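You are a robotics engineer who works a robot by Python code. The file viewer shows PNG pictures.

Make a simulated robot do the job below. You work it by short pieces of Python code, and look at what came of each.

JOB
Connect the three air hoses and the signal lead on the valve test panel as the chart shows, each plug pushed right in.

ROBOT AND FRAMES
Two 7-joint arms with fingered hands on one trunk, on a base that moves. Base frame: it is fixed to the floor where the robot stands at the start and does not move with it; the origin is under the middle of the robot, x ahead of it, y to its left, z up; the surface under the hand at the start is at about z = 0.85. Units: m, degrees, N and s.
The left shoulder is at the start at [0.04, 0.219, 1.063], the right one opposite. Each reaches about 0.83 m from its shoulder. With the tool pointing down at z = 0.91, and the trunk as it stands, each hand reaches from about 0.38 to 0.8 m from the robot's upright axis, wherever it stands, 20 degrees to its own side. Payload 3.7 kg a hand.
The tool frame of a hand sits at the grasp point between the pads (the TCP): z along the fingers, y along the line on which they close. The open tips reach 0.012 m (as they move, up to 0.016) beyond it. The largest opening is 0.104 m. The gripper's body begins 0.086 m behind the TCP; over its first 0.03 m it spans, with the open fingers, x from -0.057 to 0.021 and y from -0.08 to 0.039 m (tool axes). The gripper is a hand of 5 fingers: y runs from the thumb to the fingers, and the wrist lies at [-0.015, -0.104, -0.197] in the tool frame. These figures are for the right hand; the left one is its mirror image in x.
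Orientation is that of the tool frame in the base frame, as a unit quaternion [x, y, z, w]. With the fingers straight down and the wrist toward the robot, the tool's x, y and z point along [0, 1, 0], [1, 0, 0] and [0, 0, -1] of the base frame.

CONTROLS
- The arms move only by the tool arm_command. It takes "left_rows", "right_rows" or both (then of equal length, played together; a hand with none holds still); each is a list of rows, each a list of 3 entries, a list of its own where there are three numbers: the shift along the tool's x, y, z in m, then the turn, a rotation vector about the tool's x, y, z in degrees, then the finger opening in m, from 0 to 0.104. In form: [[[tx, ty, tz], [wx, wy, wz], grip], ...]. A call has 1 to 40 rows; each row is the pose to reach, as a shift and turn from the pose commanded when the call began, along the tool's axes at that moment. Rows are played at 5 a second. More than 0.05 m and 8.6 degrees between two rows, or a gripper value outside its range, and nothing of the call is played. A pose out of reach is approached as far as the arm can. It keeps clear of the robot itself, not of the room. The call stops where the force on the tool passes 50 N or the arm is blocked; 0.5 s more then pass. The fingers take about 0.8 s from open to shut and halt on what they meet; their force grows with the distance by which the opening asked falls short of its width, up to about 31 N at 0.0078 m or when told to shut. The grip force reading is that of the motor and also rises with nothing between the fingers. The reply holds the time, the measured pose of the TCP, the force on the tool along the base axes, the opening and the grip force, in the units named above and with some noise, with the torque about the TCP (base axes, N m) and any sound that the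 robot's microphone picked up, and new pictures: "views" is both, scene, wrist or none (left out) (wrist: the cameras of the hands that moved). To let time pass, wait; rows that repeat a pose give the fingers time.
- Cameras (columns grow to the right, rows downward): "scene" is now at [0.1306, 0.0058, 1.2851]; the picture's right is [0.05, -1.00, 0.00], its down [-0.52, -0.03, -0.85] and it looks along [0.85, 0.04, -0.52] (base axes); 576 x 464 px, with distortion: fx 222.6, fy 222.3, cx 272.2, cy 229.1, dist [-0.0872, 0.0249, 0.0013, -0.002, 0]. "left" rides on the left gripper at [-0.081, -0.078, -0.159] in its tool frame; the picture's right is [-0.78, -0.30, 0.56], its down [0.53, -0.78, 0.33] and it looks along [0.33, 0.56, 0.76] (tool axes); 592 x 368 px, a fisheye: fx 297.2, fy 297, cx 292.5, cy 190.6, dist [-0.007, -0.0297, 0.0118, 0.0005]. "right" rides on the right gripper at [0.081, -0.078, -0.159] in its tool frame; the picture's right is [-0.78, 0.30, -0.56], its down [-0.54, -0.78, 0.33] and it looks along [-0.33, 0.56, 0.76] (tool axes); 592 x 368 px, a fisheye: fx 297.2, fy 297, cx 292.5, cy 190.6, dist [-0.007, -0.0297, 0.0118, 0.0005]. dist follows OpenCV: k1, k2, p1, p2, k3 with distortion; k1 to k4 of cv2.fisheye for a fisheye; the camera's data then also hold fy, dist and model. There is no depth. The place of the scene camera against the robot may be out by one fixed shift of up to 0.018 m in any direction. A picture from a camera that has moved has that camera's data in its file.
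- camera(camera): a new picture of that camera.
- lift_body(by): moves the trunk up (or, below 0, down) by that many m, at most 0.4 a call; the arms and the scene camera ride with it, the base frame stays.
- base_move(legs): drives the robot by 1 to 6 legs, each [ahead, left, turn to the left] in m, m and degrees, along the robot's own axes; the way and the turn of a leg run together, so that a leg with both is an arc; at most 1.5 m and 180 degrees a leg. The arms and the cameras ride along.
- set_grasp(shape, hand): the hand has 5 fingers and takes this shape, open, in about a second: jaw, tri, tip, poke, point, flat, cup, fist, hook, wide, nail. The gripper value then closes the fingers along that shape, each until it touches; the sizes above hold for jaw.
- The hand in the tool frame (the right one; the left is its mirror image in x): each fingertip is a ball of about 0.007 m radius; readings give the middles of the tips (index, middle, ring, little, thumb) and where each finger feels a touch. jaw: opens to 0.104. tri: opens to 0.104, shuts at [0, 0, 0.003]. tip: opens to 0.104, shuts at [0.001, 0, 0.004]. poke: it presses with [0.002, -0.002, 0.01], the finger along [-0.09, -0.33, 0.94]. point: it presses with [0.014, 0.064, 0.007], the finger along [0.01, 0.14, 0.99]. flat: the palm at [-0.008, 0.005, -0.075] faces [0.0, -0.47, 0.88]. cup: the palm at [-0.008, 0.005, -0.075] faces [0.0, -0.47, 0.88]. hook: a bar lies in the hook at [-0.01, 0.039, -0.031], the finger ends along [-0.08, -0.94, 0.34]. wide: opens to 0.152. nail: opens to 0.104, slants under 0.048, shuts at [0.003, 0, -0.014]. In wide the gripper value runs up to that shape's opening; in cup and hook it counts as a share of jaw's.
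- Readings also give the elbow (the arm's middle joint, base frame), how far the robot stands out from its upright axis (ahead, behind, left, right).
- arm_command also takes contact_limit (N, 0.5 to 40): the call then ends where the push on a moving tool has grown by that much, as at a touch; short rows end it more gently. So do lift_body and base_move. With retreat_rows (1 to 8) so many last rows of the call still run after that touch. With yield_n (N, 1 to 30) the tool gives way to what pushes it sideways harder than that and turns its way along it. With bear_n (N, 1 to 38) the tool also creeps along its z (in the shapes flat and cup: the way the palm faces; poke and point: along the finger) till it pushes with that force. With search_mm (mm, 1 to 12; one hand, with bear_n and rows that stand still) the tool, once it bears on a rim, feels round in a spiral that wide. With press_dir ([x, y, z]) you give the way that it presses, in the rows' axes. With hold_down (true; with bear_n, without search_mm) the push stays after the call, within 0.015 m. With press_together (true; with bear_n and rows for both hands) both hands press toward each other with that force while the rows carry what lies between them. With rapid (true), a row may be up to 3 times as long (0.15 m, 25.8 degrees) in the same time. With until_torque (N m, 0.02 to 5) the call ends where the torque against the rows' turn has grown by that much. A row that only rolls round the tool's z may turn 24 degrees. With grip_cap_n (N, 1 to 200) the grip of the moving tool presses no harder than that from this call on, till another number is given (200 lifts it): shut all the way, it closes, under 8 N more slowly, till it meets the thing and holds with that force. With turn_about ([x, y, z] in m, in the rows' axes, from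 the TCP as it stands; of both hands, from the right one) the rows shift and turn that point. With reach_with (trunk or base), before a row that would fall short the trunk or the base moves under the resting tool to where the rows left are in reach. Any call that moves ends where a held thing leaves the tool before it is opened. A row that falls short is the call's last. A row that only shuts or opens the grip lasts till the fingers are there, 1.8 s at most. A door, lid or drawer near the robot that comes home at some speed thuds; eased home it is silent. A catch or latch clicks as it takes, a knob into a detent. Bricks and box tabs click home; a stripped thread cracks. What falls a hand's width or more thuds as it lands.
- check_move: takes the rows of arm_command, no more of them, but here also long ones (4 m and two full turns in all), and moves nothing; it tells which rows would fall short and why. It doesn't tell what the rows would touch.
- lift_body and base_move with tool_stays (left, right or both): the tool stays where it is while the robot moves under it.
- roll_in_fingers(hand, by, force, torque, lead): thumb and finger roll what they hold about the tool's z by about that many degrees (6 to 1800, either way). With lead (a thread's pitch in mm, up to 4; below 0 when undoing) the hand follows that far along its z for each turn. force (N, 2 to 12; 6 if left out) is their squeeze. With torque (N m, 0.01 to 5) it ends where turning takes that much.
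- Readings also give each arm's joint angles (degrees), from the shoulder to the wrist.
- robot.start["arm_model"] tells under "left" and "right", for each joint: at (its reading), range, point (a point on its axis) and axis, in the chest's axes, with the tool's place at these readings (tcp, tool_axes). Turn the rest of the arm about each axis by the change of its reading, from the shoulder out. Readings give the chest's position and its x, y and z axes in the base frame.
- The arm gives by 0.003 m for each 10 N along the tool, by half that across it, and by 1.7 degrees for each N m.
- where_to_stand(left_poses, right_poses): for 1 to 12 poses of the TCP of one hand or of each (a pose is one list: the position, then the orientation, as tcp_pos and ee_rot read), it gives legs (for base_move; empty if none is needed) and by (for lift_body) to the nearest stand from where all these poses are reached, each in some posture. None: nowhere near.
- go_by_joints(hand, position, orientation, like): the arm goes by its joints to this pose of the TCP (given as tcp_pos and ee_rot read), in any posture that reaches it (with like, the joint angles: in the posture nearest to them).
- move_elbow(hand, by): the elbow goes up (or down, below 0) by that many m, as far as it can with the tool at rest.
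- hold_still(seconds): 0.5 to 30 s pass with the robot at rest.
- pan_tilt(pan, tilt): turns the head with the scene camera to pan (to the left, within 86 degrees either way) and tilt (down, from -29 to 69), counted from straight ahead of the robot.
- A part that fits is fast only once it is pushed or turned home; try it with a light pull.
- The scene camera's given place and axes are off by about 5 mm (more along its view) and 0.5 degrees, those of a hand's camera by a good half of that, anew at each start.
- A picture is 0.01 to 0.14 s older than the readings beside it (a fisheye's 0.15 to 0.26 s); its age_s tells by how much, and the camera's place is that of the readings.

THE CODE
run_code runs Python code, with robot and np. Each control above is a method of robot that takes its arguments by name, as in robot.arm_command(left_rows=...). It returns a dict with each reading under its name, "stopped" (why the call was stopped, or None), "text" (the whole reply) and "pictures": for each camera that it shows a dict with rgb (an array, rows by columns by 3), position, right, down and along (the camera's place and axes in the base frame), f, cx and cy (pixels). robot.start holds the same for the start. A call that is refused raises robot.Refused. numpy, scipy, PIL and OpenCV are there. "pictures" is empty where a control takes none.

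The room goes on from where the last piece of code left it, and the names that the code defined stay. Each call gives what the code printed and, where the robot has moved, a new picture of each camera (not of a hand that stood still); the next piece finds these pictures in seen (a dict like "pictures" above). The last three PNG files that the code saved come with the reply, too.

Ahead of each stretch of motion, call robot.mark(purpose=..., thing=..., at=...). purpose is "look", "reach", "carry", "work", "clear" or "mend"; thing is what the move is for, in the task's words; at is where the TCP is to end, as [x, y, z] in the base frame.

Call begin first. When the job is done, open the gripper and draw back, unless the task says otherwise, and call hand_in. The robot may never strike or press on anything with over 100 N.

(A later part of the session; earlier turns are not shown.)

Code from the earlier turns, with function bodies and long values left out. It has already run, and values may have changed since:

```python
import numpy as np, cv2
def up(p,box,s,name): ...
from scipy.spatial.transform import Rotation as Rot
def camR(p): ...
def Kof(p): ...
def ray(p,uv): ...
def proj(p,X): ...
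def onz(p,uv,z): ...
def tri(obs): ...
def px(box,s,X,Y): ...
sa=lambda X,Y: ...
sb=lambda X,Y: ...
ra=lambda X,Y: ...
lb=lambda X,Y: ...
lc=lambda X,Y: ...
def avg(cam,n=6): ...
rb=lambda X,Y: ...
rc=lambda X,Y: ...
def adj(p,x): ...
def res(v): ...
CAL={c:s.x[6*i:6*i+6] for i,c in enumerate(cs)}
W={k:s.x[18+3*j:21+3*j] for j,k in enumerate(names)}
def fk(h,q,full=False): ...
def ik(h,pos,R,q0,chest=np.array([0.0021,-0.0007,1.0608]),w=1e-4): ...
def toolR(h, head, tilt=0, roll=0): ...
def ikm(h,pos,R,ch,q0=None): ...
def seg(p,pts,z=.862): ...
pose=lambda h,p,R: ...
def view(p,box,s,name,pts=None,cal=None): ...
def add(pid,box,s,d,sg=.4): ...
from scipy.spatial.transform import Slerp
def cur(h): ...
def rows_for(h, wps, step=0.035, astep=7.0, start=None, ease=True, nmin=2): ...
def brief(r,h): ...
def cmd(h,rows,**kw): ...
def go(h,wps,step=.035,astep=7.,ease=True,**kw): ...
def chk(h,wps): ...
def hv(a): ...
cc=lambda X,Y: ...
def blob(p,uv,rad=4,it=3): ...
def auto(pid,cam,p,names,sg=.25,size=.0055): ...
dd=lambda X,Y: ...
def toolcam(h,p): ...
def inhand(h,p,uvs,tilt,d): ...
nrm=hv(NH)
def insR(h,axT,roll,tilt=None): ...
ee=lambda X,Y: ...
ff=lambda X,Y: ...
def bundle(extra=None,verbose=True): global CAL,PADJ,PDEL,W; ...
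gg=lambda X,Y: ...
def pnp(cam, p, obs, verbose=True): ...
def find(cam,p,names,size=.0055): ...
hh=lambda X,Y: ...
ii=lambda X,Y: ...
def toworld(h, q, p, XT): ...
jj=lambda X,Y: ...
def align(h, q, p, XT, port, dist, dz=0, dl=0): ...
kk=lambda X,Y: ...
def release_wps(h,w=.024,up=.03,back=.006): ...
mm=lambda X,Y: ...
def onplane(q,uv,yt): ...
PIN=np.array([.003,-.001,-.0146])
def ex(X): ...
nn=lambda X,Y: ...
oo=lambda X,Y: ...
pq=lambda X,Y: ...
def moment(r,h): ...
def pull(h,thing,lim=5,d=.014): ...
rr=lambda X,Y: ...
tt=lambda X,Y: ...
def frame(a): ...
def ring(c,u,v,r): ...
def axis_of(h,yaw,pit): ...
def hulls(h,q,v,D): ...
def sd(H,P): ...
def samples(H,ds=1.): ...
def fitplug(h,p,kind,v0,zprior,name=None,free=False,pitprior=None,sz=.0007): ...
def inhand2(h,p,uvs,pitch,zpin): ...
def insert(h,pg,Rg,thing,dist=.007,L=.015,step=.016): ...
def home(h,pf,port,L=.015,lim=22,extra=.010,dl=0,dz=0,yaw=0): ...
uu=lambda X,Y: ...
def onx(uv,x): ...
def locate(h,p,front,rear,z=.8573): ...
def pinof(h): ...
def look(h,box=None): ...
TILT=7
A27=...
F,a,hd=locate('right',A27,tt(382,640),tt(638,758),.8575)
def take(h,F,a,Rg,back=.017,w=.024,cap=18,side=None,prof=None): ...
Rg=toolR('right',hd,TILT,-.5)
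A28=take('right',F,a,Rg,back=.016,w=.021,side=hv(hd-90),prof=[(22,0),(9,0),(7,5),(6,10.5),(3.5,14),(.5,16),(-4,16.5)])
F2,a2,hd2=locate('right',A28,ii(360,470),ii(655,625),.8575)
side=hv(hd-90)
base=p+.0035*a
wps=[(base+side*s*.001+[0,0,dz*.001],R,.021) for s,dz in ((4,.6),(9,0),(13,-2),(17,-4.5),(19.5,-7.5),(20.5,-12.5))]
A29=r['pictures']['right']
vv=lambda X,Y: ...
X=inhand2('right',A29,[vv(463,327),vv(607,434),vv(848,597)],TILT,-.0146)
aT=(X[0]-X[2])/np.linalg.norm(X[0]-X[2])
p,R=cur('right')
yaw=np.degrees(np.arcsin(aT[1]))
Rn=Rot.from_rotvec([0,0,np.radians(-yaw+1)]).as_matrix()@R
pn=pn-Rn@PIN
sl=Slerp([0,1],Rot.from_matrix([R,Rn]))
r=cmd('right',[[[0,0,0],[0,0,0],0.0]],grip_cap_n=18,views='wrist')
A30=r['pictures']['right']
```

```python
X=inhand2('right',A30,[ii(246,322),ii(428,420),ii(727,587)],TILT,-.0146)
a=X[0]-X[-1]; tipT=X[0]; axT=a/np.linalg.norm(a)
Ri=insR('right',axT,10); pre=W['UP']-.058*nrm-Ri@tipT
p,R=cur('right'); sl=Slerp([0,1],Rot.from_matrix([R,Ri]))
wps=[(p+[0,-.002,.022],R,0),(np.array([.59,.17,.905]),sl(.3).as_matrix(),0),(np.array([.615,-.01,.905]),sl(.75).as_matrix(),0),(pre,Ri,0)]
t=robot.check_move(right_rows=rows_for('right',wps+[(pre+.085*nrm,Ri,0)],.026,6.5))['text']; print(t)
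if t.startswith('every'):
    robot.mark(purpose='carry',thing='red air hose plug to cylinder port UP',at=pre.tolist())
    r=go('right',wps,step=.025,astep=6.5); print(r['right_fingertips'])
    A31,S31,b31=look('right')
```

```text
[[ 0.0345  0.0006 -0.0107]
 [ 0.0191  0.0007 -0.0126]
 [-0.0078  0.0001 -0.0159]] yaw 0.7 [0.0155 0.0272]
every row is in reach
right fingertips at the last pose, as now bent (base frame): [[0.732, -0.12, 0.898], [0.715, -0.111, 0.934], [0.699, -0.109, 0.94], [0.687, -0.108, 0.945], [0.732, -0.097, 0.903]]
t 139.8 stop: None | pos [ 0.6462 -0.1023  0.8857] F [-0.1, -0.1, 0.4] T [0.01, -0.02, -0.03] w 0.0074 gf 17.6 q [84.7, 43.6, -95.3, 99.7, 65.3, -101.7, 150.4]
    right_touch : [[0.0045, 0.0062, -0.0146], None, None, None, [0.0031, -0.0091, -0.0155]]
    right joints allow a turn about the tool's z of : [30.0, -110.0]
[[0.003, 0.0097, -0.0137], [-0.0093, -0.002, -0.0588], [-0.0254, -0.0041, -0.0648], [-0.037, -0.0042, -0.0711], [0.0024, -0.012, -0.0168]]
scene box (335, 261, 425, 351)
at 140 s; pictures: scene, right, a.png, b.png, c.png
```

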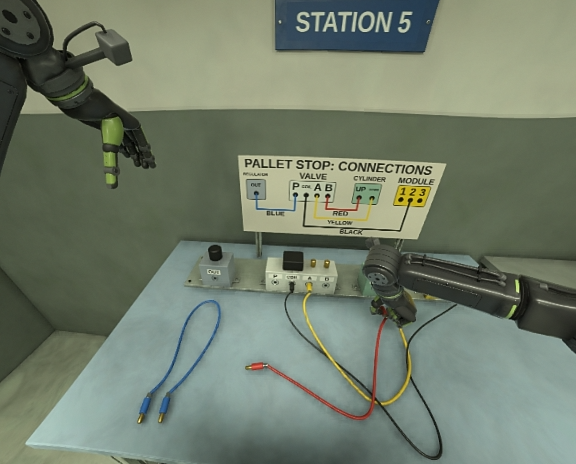

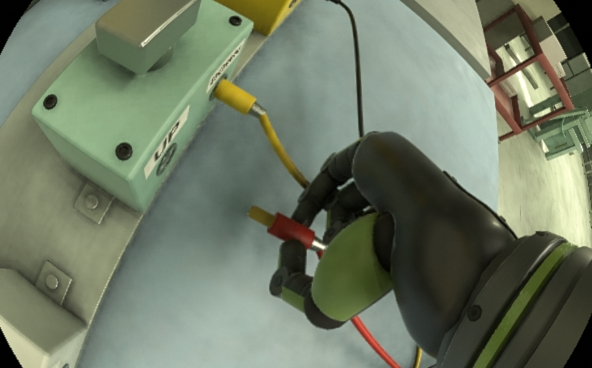

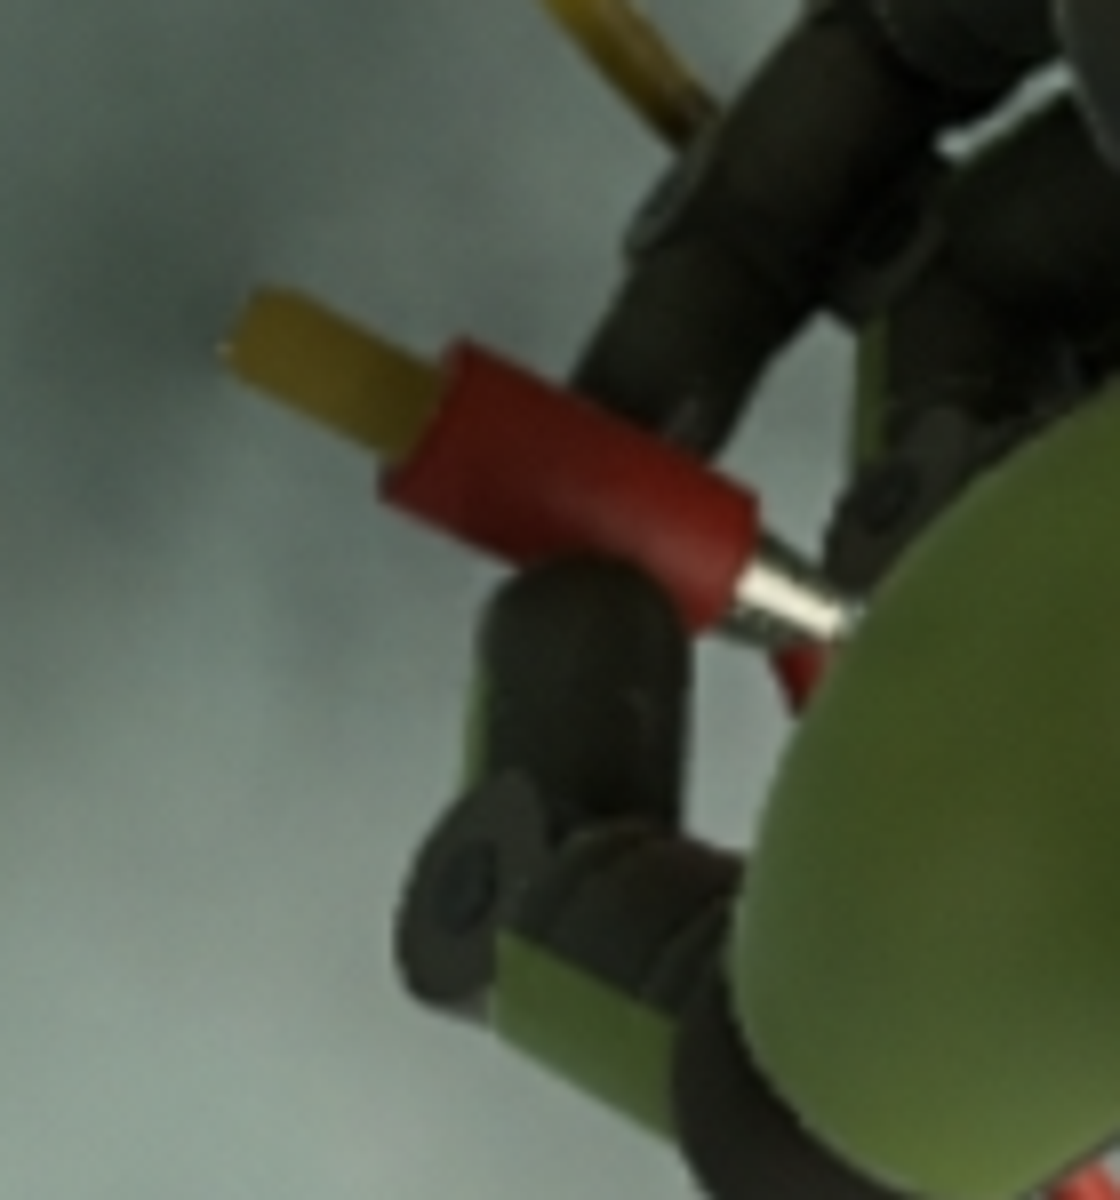

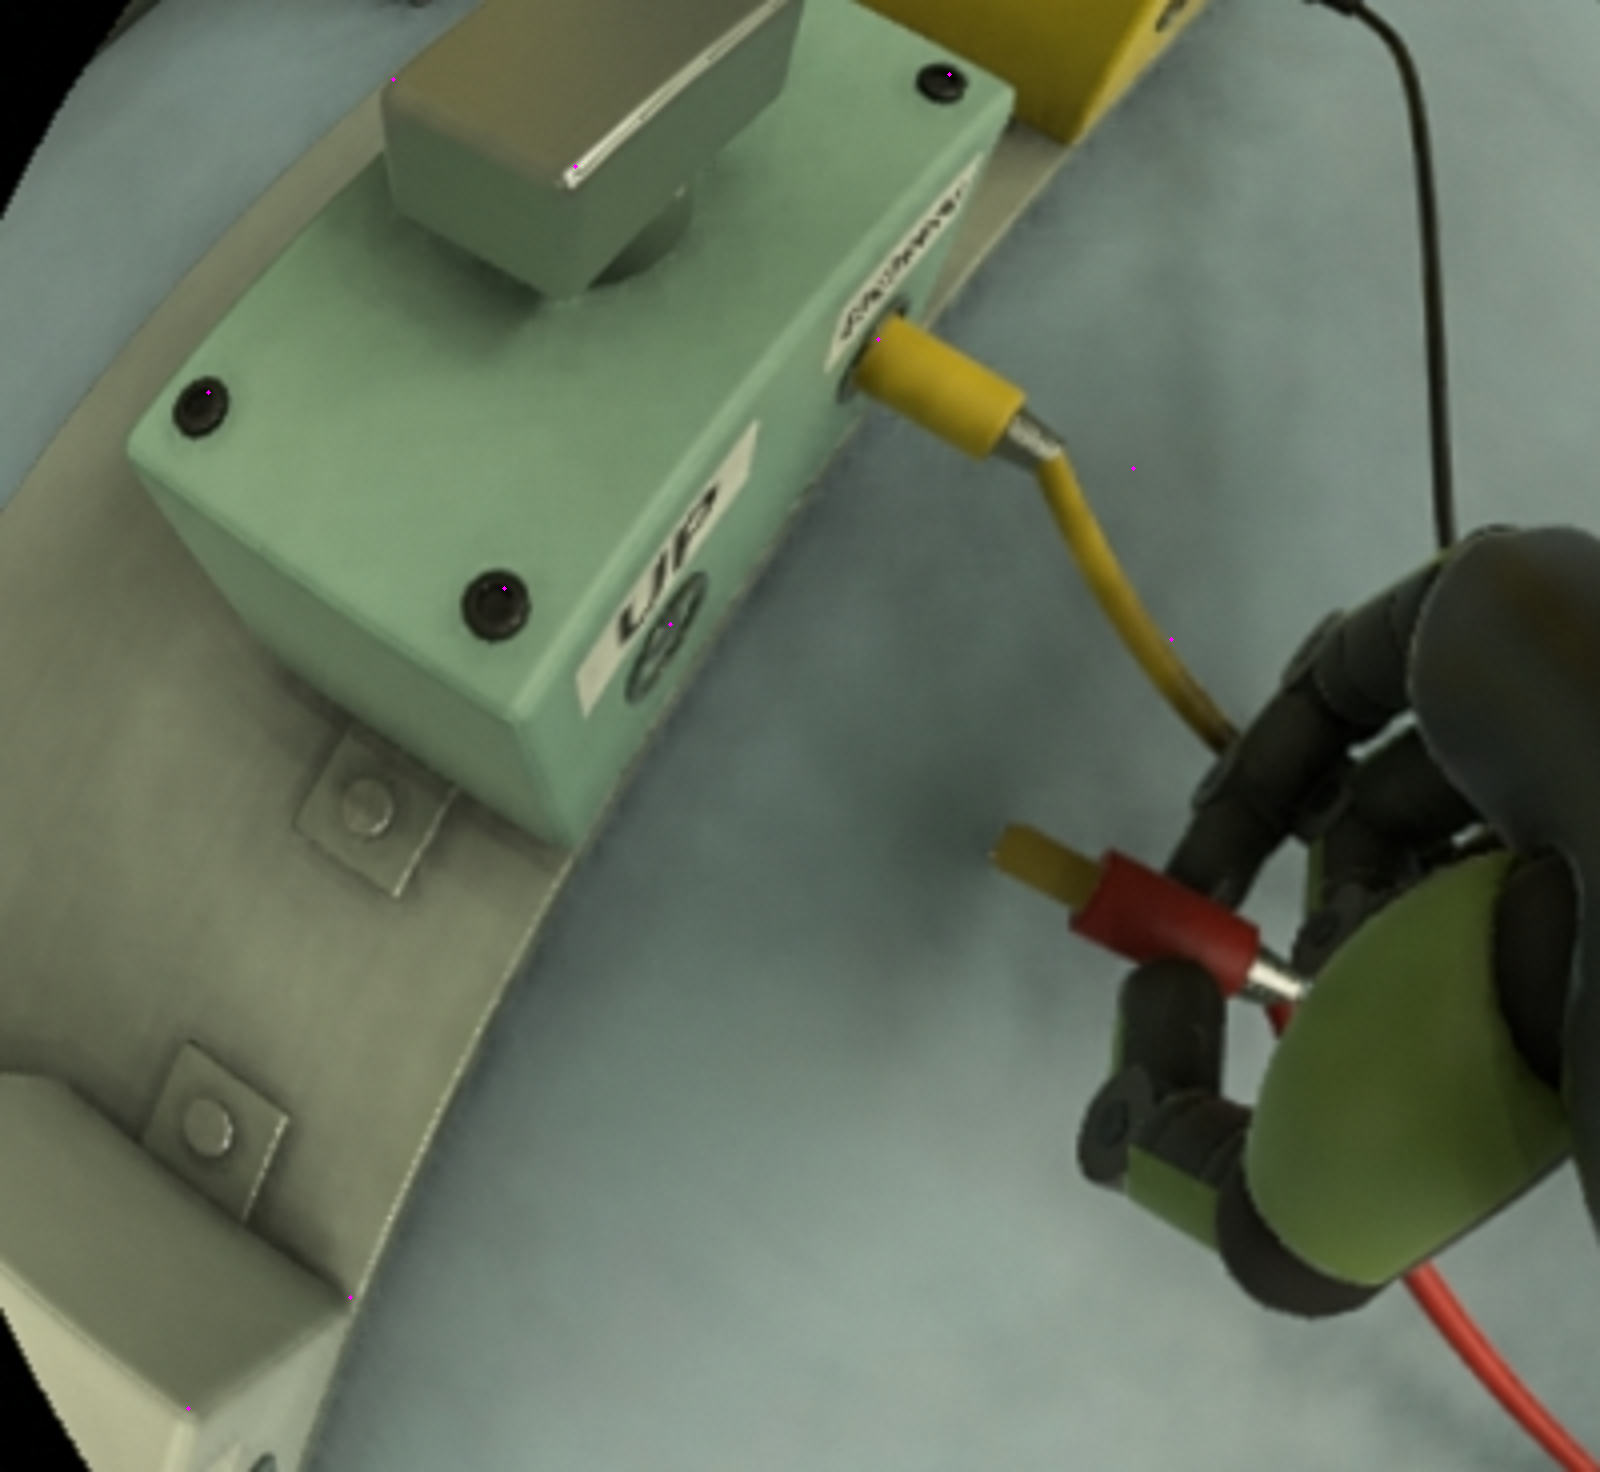

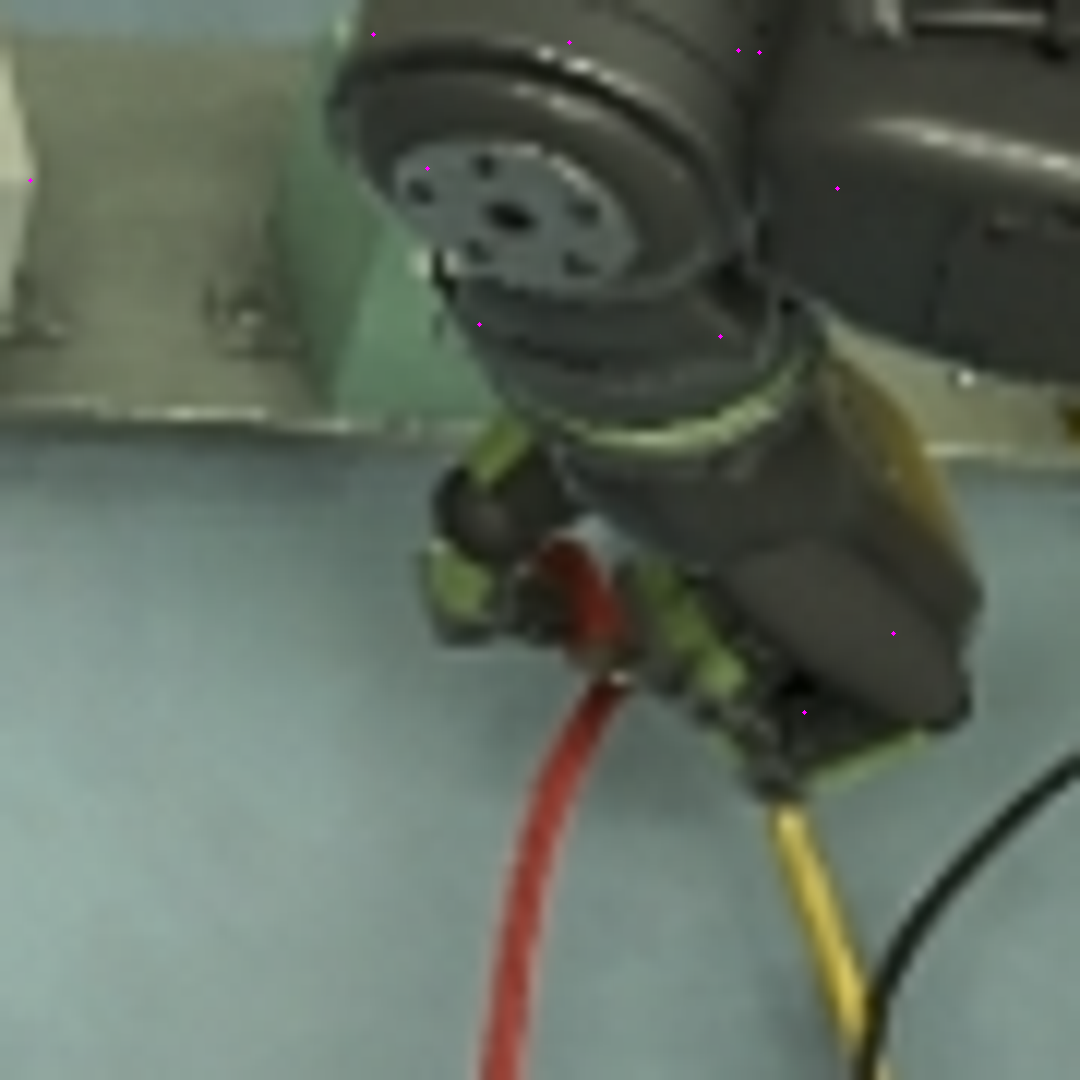

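```python
o31={k:gg(*v) for k,v in dict(UP=(667,637),DOWN=(873,348),sc1=(496,605),sc2=(201,407),sc3=(941,83)).items()}
q31=pnp('right',A31,o31)
X=inhand2('right',A31,[ii(241,318),ii(423,413),ii(728,567)],TILT-.5,-.0146)
pg,Rg=align('right',q31,A31,X,'UP',.006,dz=-.0005,dl=.0003)
pic,pf,d=insert('right',pg,Rg,'red air hose plug into cylinder port UP',dist=.006,L=.0155)
if d[0]>.005:
    r=home('right',pf,'UP',L=.0155,lim=24,extra=.012,yaw=-3); pic=r['pictures']['right']
view(pic,(220,170,360,320),8,'a.png')
```

```text
pnp [ 0.7 -1.3  0.4] [ 0.09 -0.05  0.21] rms px 0.2
[[ 0.035   0.0005 -0.011 ]
 [ 0.0197  0.0009 -0.0127]
 [-0.0075  0.0017 -0.0158]] yaw -1.6 [0.0154 0.0274]
tip now [-56.7   0.2  -1.4] axis [2.4 0.9]
t 141.3 stop: None | pos [ 0.6967 -0.1039  0.8841] F [0.2, -0.4, 0.7] T [-0.04, -0.01, 0.04] w 0.0068 gf 31.3 q [86.1, 37.1, -96.0, 84.6, 66.9, -99.2, 144.2]
    right_touch : [[0.0036, 0.0067, -0.0144], None, None, None, [0.0033, -0.0072, -0.0173]]
    right joints allow a turn about the tool's z of : [50.0, -110.0]
off aim [-0.1 -0.7 -3.1]
t 143.0 stop: stopped in row 5 (right hand): the force on the tool changed by as much as was asked; the commanded pose now lies on the row's line, as far along as the tool got | pos [ 0.7102 -0.106   0.8857] F [2.5, -0.3, -0.7] T [0.0, 0.01, -0.03] w 0.0068 gf 30.6 q [86.1, 35.5, -95.5, 80.6, 66.7, -98.8, 141.8]
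    right_touch : [[0.0043, 0.006, -0.0143], None, None, None, [0.0029, -0.0078, -0.0157]]
    right joints allow a turn about the tool's z of : [60.0, -110.0]
    stopped in row 5 (right hand) : the force on the tool changed by as much as was asked; the commanded pose now lies on the row's line, as far along as the tool got
depth [ 7.4 -2.1 -1.5]
t 144.6 stop: None | pos [ 0.7209 -0.1056  0.8853] F [-15.8, -1.9, 0.2] T [0.02, -0.26, -0.02] w 0.0067 gf 30.6 q [85.5, 32.3, -95.1, 73.9, 67.1, -99.3, 141.6]
    right_touch : [[0.0026, 0.0059, -0.014], None, None, None, [0.0011, -0.0073, -0.016]]
    right joints allow a turn about the tool's z of : [60.0, -110.0]
    heard : snap
depth [18.1 -1.2 -1.9] M [-0.0065 -0.0266  0.0103] pinch [-0.0144  0.0031 -0.0009]
at 145 s; pictures: scene, right, a.png
```

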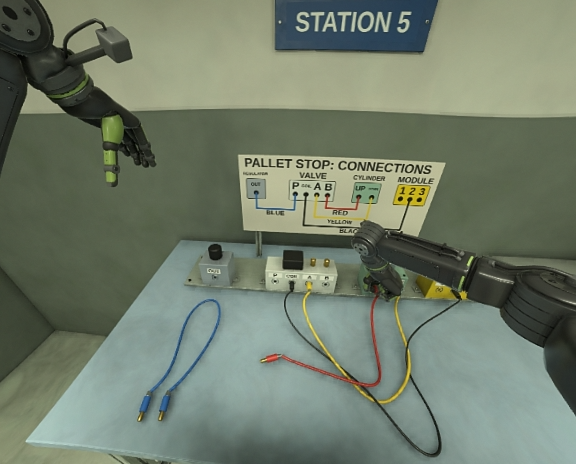

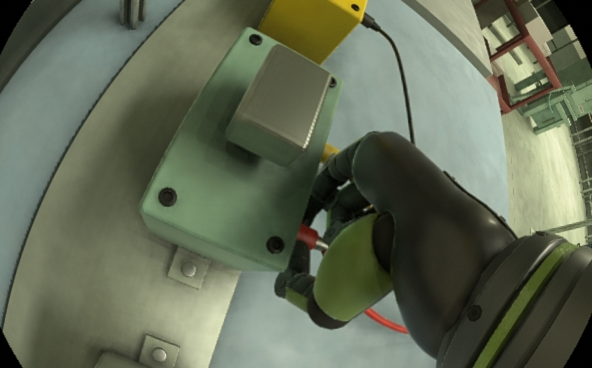

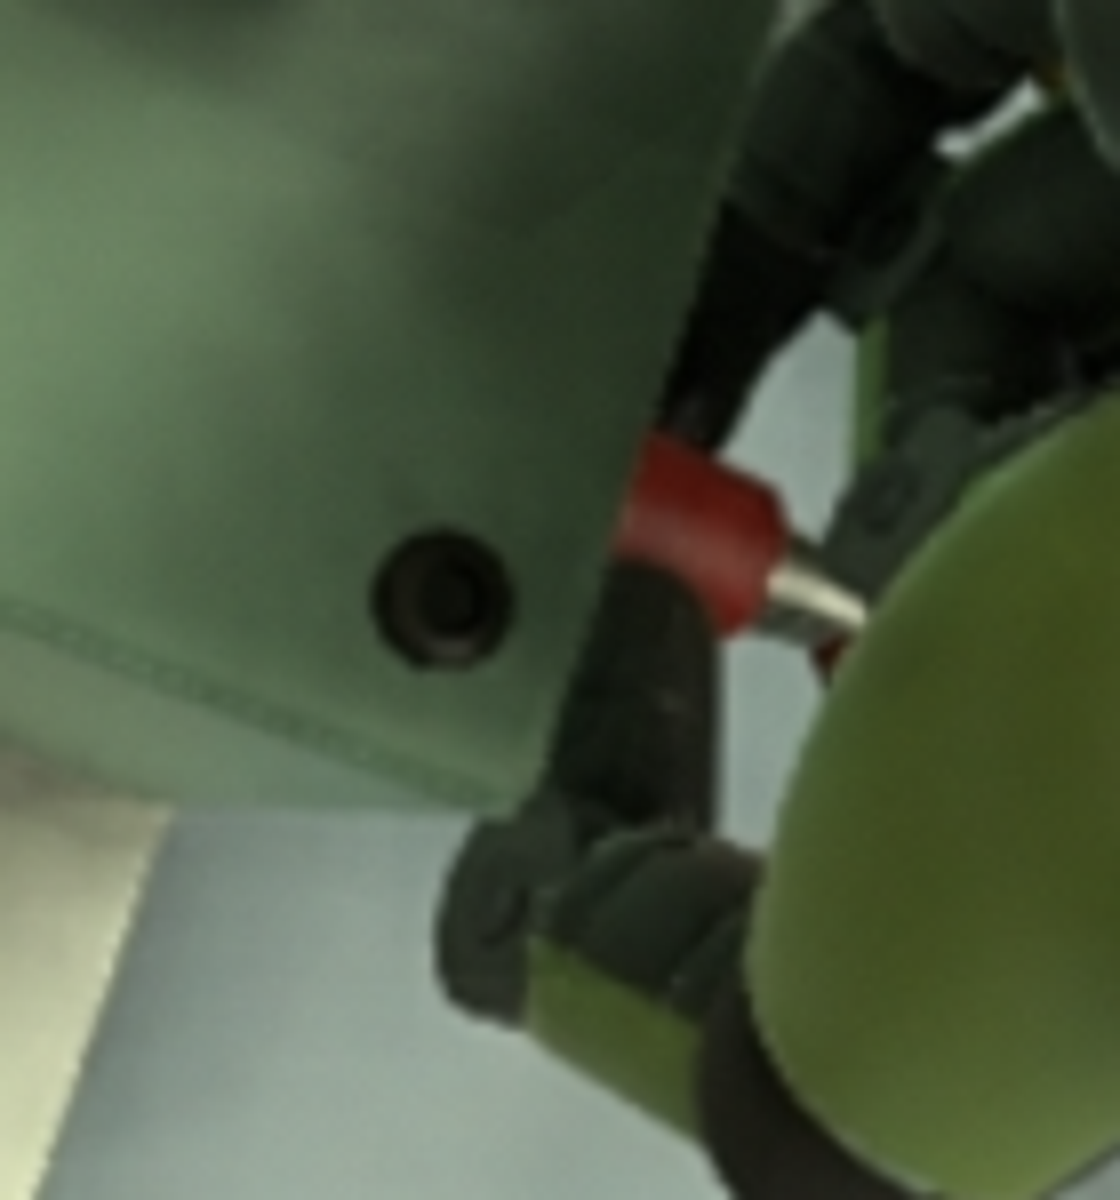

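```python
r=pull('right','red air hose plug in cylinder port UP',d=.015,lim=5)
S32=robot.camera(camera='scene')['pictures']['scene']
view(S32,(245,335,305,380),16,'a.png')
```

```text
t 146.7 stop: stopped in row 8 (right hand): the force on the tool changed by as much as was asked; the commanded pose now lies on the row's line, as far along as the tool got | pos [ 0.7191 -0.1062  0.8864] F [2.5, -1.8, -2.0] T [0.04, 0.0, 0.0] w 0.0064 gf 31.2 q [85.6, 33.4, -94.7, 76.5, 66.9, -99.8, 142.7]
    right_touch : [[0.0025, 0.0062, -0.0141], None, None, None, [0.0029, -0.0066, -0.0163]]
    right joints allow a turn about the tool's z of : [80.0, -110.0]
    stopped in row 8 (right hand) : the force on the tool changed by as much as was asked; the commanded pose now lies on the row's line, as far along as the tool got
moved [-1.8 -0.7  1.1]
at 147 s; pictures: scene, a.png
```

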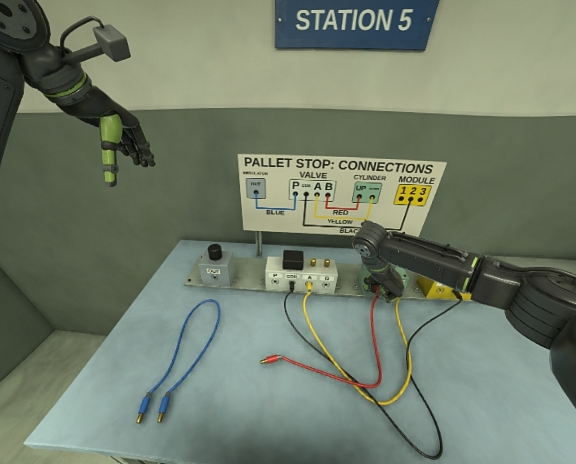

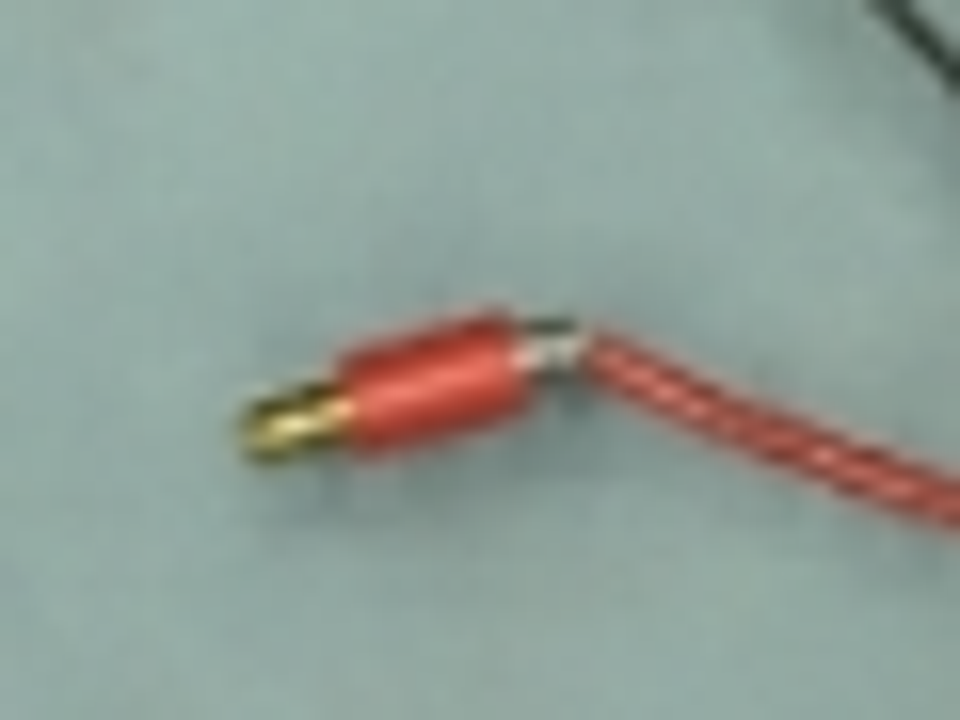

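```python
ww=lambda X,Y:px((245,335),16,X,Y)
F,a,hd=locate('scene',S32,ww(347,408),ww(522,360),.8575); seg(adj(S32,CAL['scene']),[ww(238,434),ww(585,345)],.8575)
Rg=toolR('right',hd,TILT,-.5); grasp=F-.0165*a-Rg@PIN; hover=grasp+[0,0,.036]
w1,w2=release_wps('right',w=.022,up=.03,back=.014)
mid=(np.array([.62,.05,.94]),Slerp([0,1],Rot.from_matrix([w2[1],Rg]))(.55).as_matrix(),.024)
t=robot.check_move(right_rows=rows_for('right',[w2,mid,(hover,Rg,.024),(grasp,Rg,.024)]))['text']; print(t)
if t.startswith('every'):
    robot.mark(purpose='clear',thing='red air hose plug in cylinder port UP',at=w2[0].tolist())
    r=go('right',w1,ease=False,grip_cap_n=18)
    robot.mark(purpose='reach',thing='second red air hose plug',at=grasp.tolist())
    r=go('right',[w2,mid,(hover,Rg,.024)],step=.03)
    A33=avg('right',2); view(A33,(200,160,360,330),8,'a.png')
```

```text
front [0.5375 0.1943 0.8575] len 0.026323546595154755 heading 108.07684198081212
[array([0.533 , 0.2097, 0.8575]), array([0.5483, 0.1601, 0.8575])] [np.float64(51.8)] 107.1
every row is in reach
right fingertips at the last pose, as now bent (base frame): [[0.55, 0.183, 0.858], [0.544, 0.162, 0.901], [0.547, 0.146, 0.905], [0.55, 0.133, 0.909], [0.53, 0.175, 0.859]]
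t 147.5 stop: None | pos [ 0.7193 -0.1031  0.8872] F [0.0, 0.2, 0.0] T [0.0, -0.01, 0.0] w 0.0212 gf 0.0 q [85.6, 33.1, -94.6, 76.0, 66.9, -99.8, 142.5]
    right joints allow a turn about the tool's z of : [70.0, -110.0]
t 152.6 stop: None | pos [0.544  0.1747 0.8786] F [0.7, 0.3, 0.7] T [0.02, -0.02, 0.01] w 0.0247 gf 0.2 q [87.4, 26.1, -105.7, 124.1, 39.6, -69.0, 95.1]
    right joints allow a turn about the tool's z of : [100.0, -50.0]
at 153 s; pictures: scene, right, a.png
```

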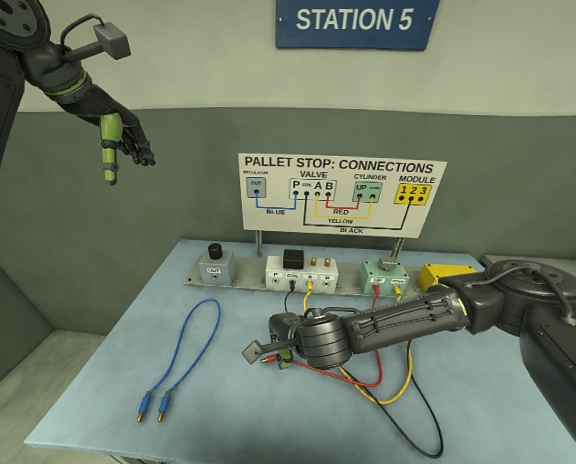

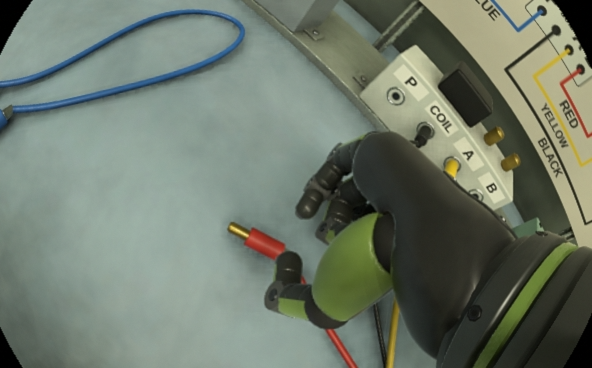

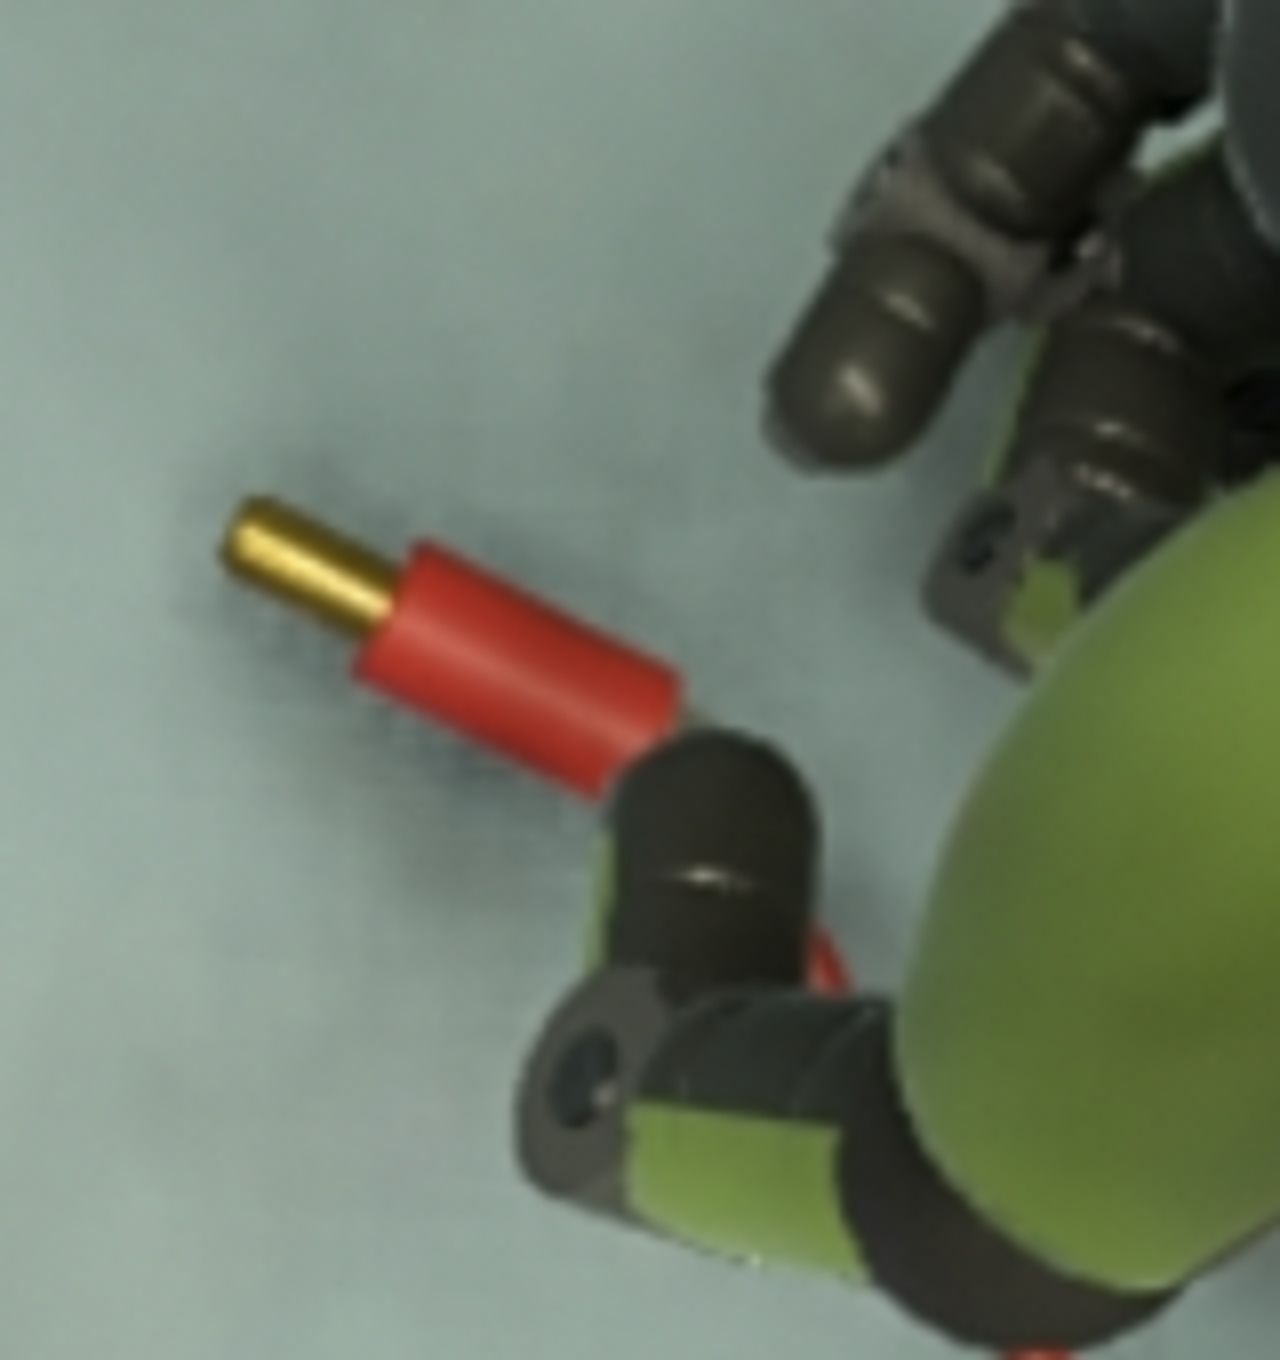

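```python
F,a,hd=locate('right',A33,tt(387,608),tt(641,738),.8575)
Rg=toolR('right',hd+1,TILT,-.5)
A34=take('right',F,a,Rg,back=.0165); view(A34,(220,170,360,320),8,'a.png')
```

```text
front [0.5382 0.1945 0.8575] len 0.025802993862156714 heading 108.34113421517695
t 154.9 stop: stopped in row 7 (right hand): the force on the tool changed by as much as was asked; the commanded pose now lies on the row's line, as far along as the tool got | pos [0.5448 0.1784 0.8436] F [-1.1, 0.8, 0.2] T [0.0, 0.04, -0.03] w 0.0247 gf 0.0 q [82.5, 25.0, -107.8, 121.2, 33.5, -67.3, 95.1]
    right_touch : [None, None, None, None, [-0.0016, -0.0219, -0.008]]
    right joints allow a turn about the tool's z of : [100.0, -60.0]
    stopped in row 7 (right hand) : the force on the tool changed by as much as was asked; the commanded pose now lies on the row's line, as far along as the tool got
pinch at [0.5433 0.1792 0.8584] aim [0.5434 0.1789 0.8575]
t 156.4 stop: None | pos [0.5448 0.1782 0.8434] F [0.5, -0.5, -0.5] T [0.02, 0.01, -0.01] w 0.0082 gf 18.2 q [82.4, 25.1, -107.8, 121.3, 33.3, -67.3, 95.1]
    left_mean force : [-0.11, -0.11, 0.0]
    right_mean force : [-0.05, -0.19, 0.43]
    right_touch : [[0.0039, 0.0053, -0.0152], None, None, None, [0.0038, -0.0076, -0.0157]]
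    right joints allow a turn about the tool's z of : [100.0, -60.0]
[[0.0032, 0.0106, -0.014], [-0.0079, -0.0042, -0.0527], [-0.0251, -0.0071, -0.0615], [-0.0359, -0.0078, -0.0675], [0.0025, -0.0131, -0.0155]]
at 156 s; pictures: scene, right, a.png
```

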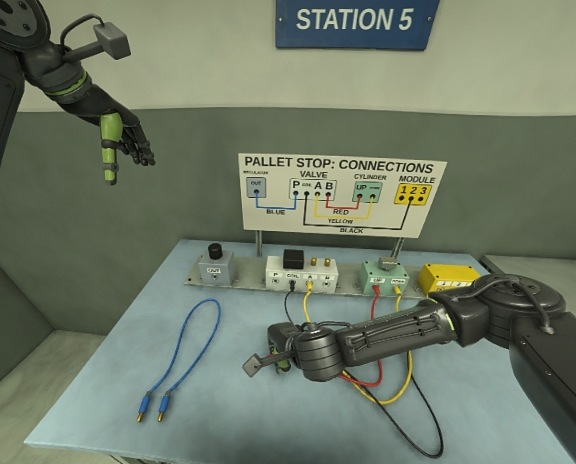

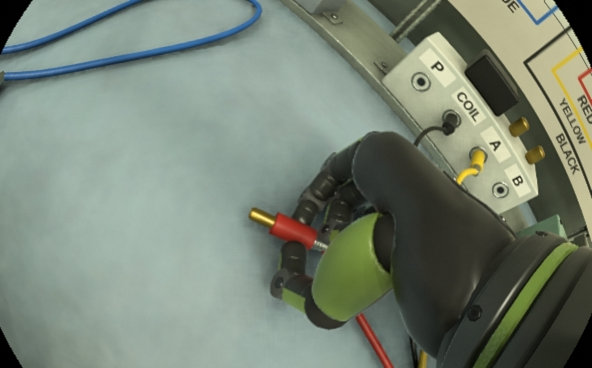

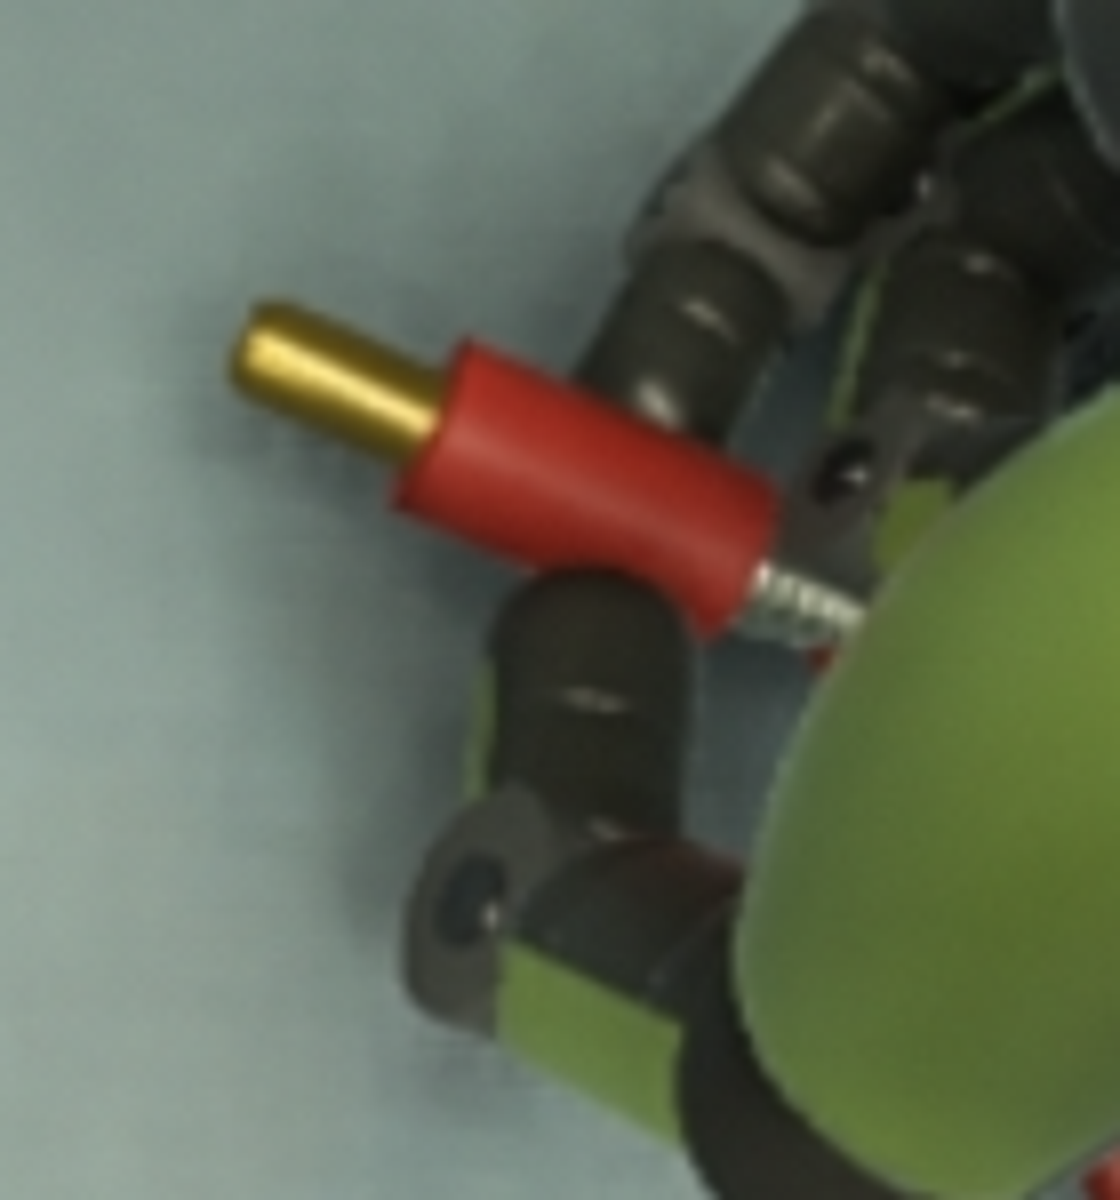

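```python
X=inhand2('right',A34,[ii(243,336),ii(432,425),ii(741,562)],TILT,-.0152)
a=X[0]-X[-1]; tipT=X[0]; axT=a/np.linalg.norm(a)
Ri=insR('right',axT,18); pre=W['B']-.055*nrm-Ri@tipT
p,R=cur('right'); sl=Slerp([0,1],Rot.from_matrix([R,Ri]))
wps=[(p+[0.002,-.003,.024],R,0),(np.array([.60,.10,.905]),sl(.55).as_matrix(),0),(pre,Ri,0)]
t=robot.check_move(right_rows=rows_for('right',wps+[(pre+.085*nrm,Ri,0)],.026,6.5))['text']; print(t)
if t.startswith('every'):
    robot.mark(purpose='carry',thing='second red air hose plug to valve port B',at=pre.tolist())
    r=go('right',wps,step=.024,astep=6.5); print(r['right_fingertips'])
    A35,S35,b35=look('right')
```

```text
[[ 0.0344 -0.0008 -0.0113]
 [ 0.0189  0.0002 -0.0132]
 [-0.008   0.0023 -0.0166]] yaw -4.2 [0.0157 0.0272]
every row is in reach
right fingertips at the last pose, as now bent (base frame): [[0.74, 0.027, 0.897], [0.725, 0.03, 0.937], [0.708, 0.033, 0.944], [0.696, 0.034, 0.949], [0.742, 0.048, 0.906]]
t 161.3 stop: None | pos [0.6553 0.0443 0.8875] F [-0.4, -0.5, -0.3] T [-0.02, -0.02, 0.03] w 0.0081 gf 18.2 q [78.5, 24.1, -83.4, 89.9, 68.6, -108.0, 162.5]
    right_touch : [[0.004, 0.0059, -0.0149], None, None, None, [0.0031, -0.0089, -0.016]]
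    right joints allow a turn about the tool's z of : [10.0, -360.0]
[[0.0045, 0.0105, -0.0145], [-0.0084, -0.0023, -0.058], [-0.0256, -0.0052, -0.0652], [-0.0371, -0.0054, -0.0695], [0.0023, -0.0123, -0.0162]]
scene box (281, 256, 371, 346)
at 162 s; pictures: scene, right, a.png, b.png, c.png
```

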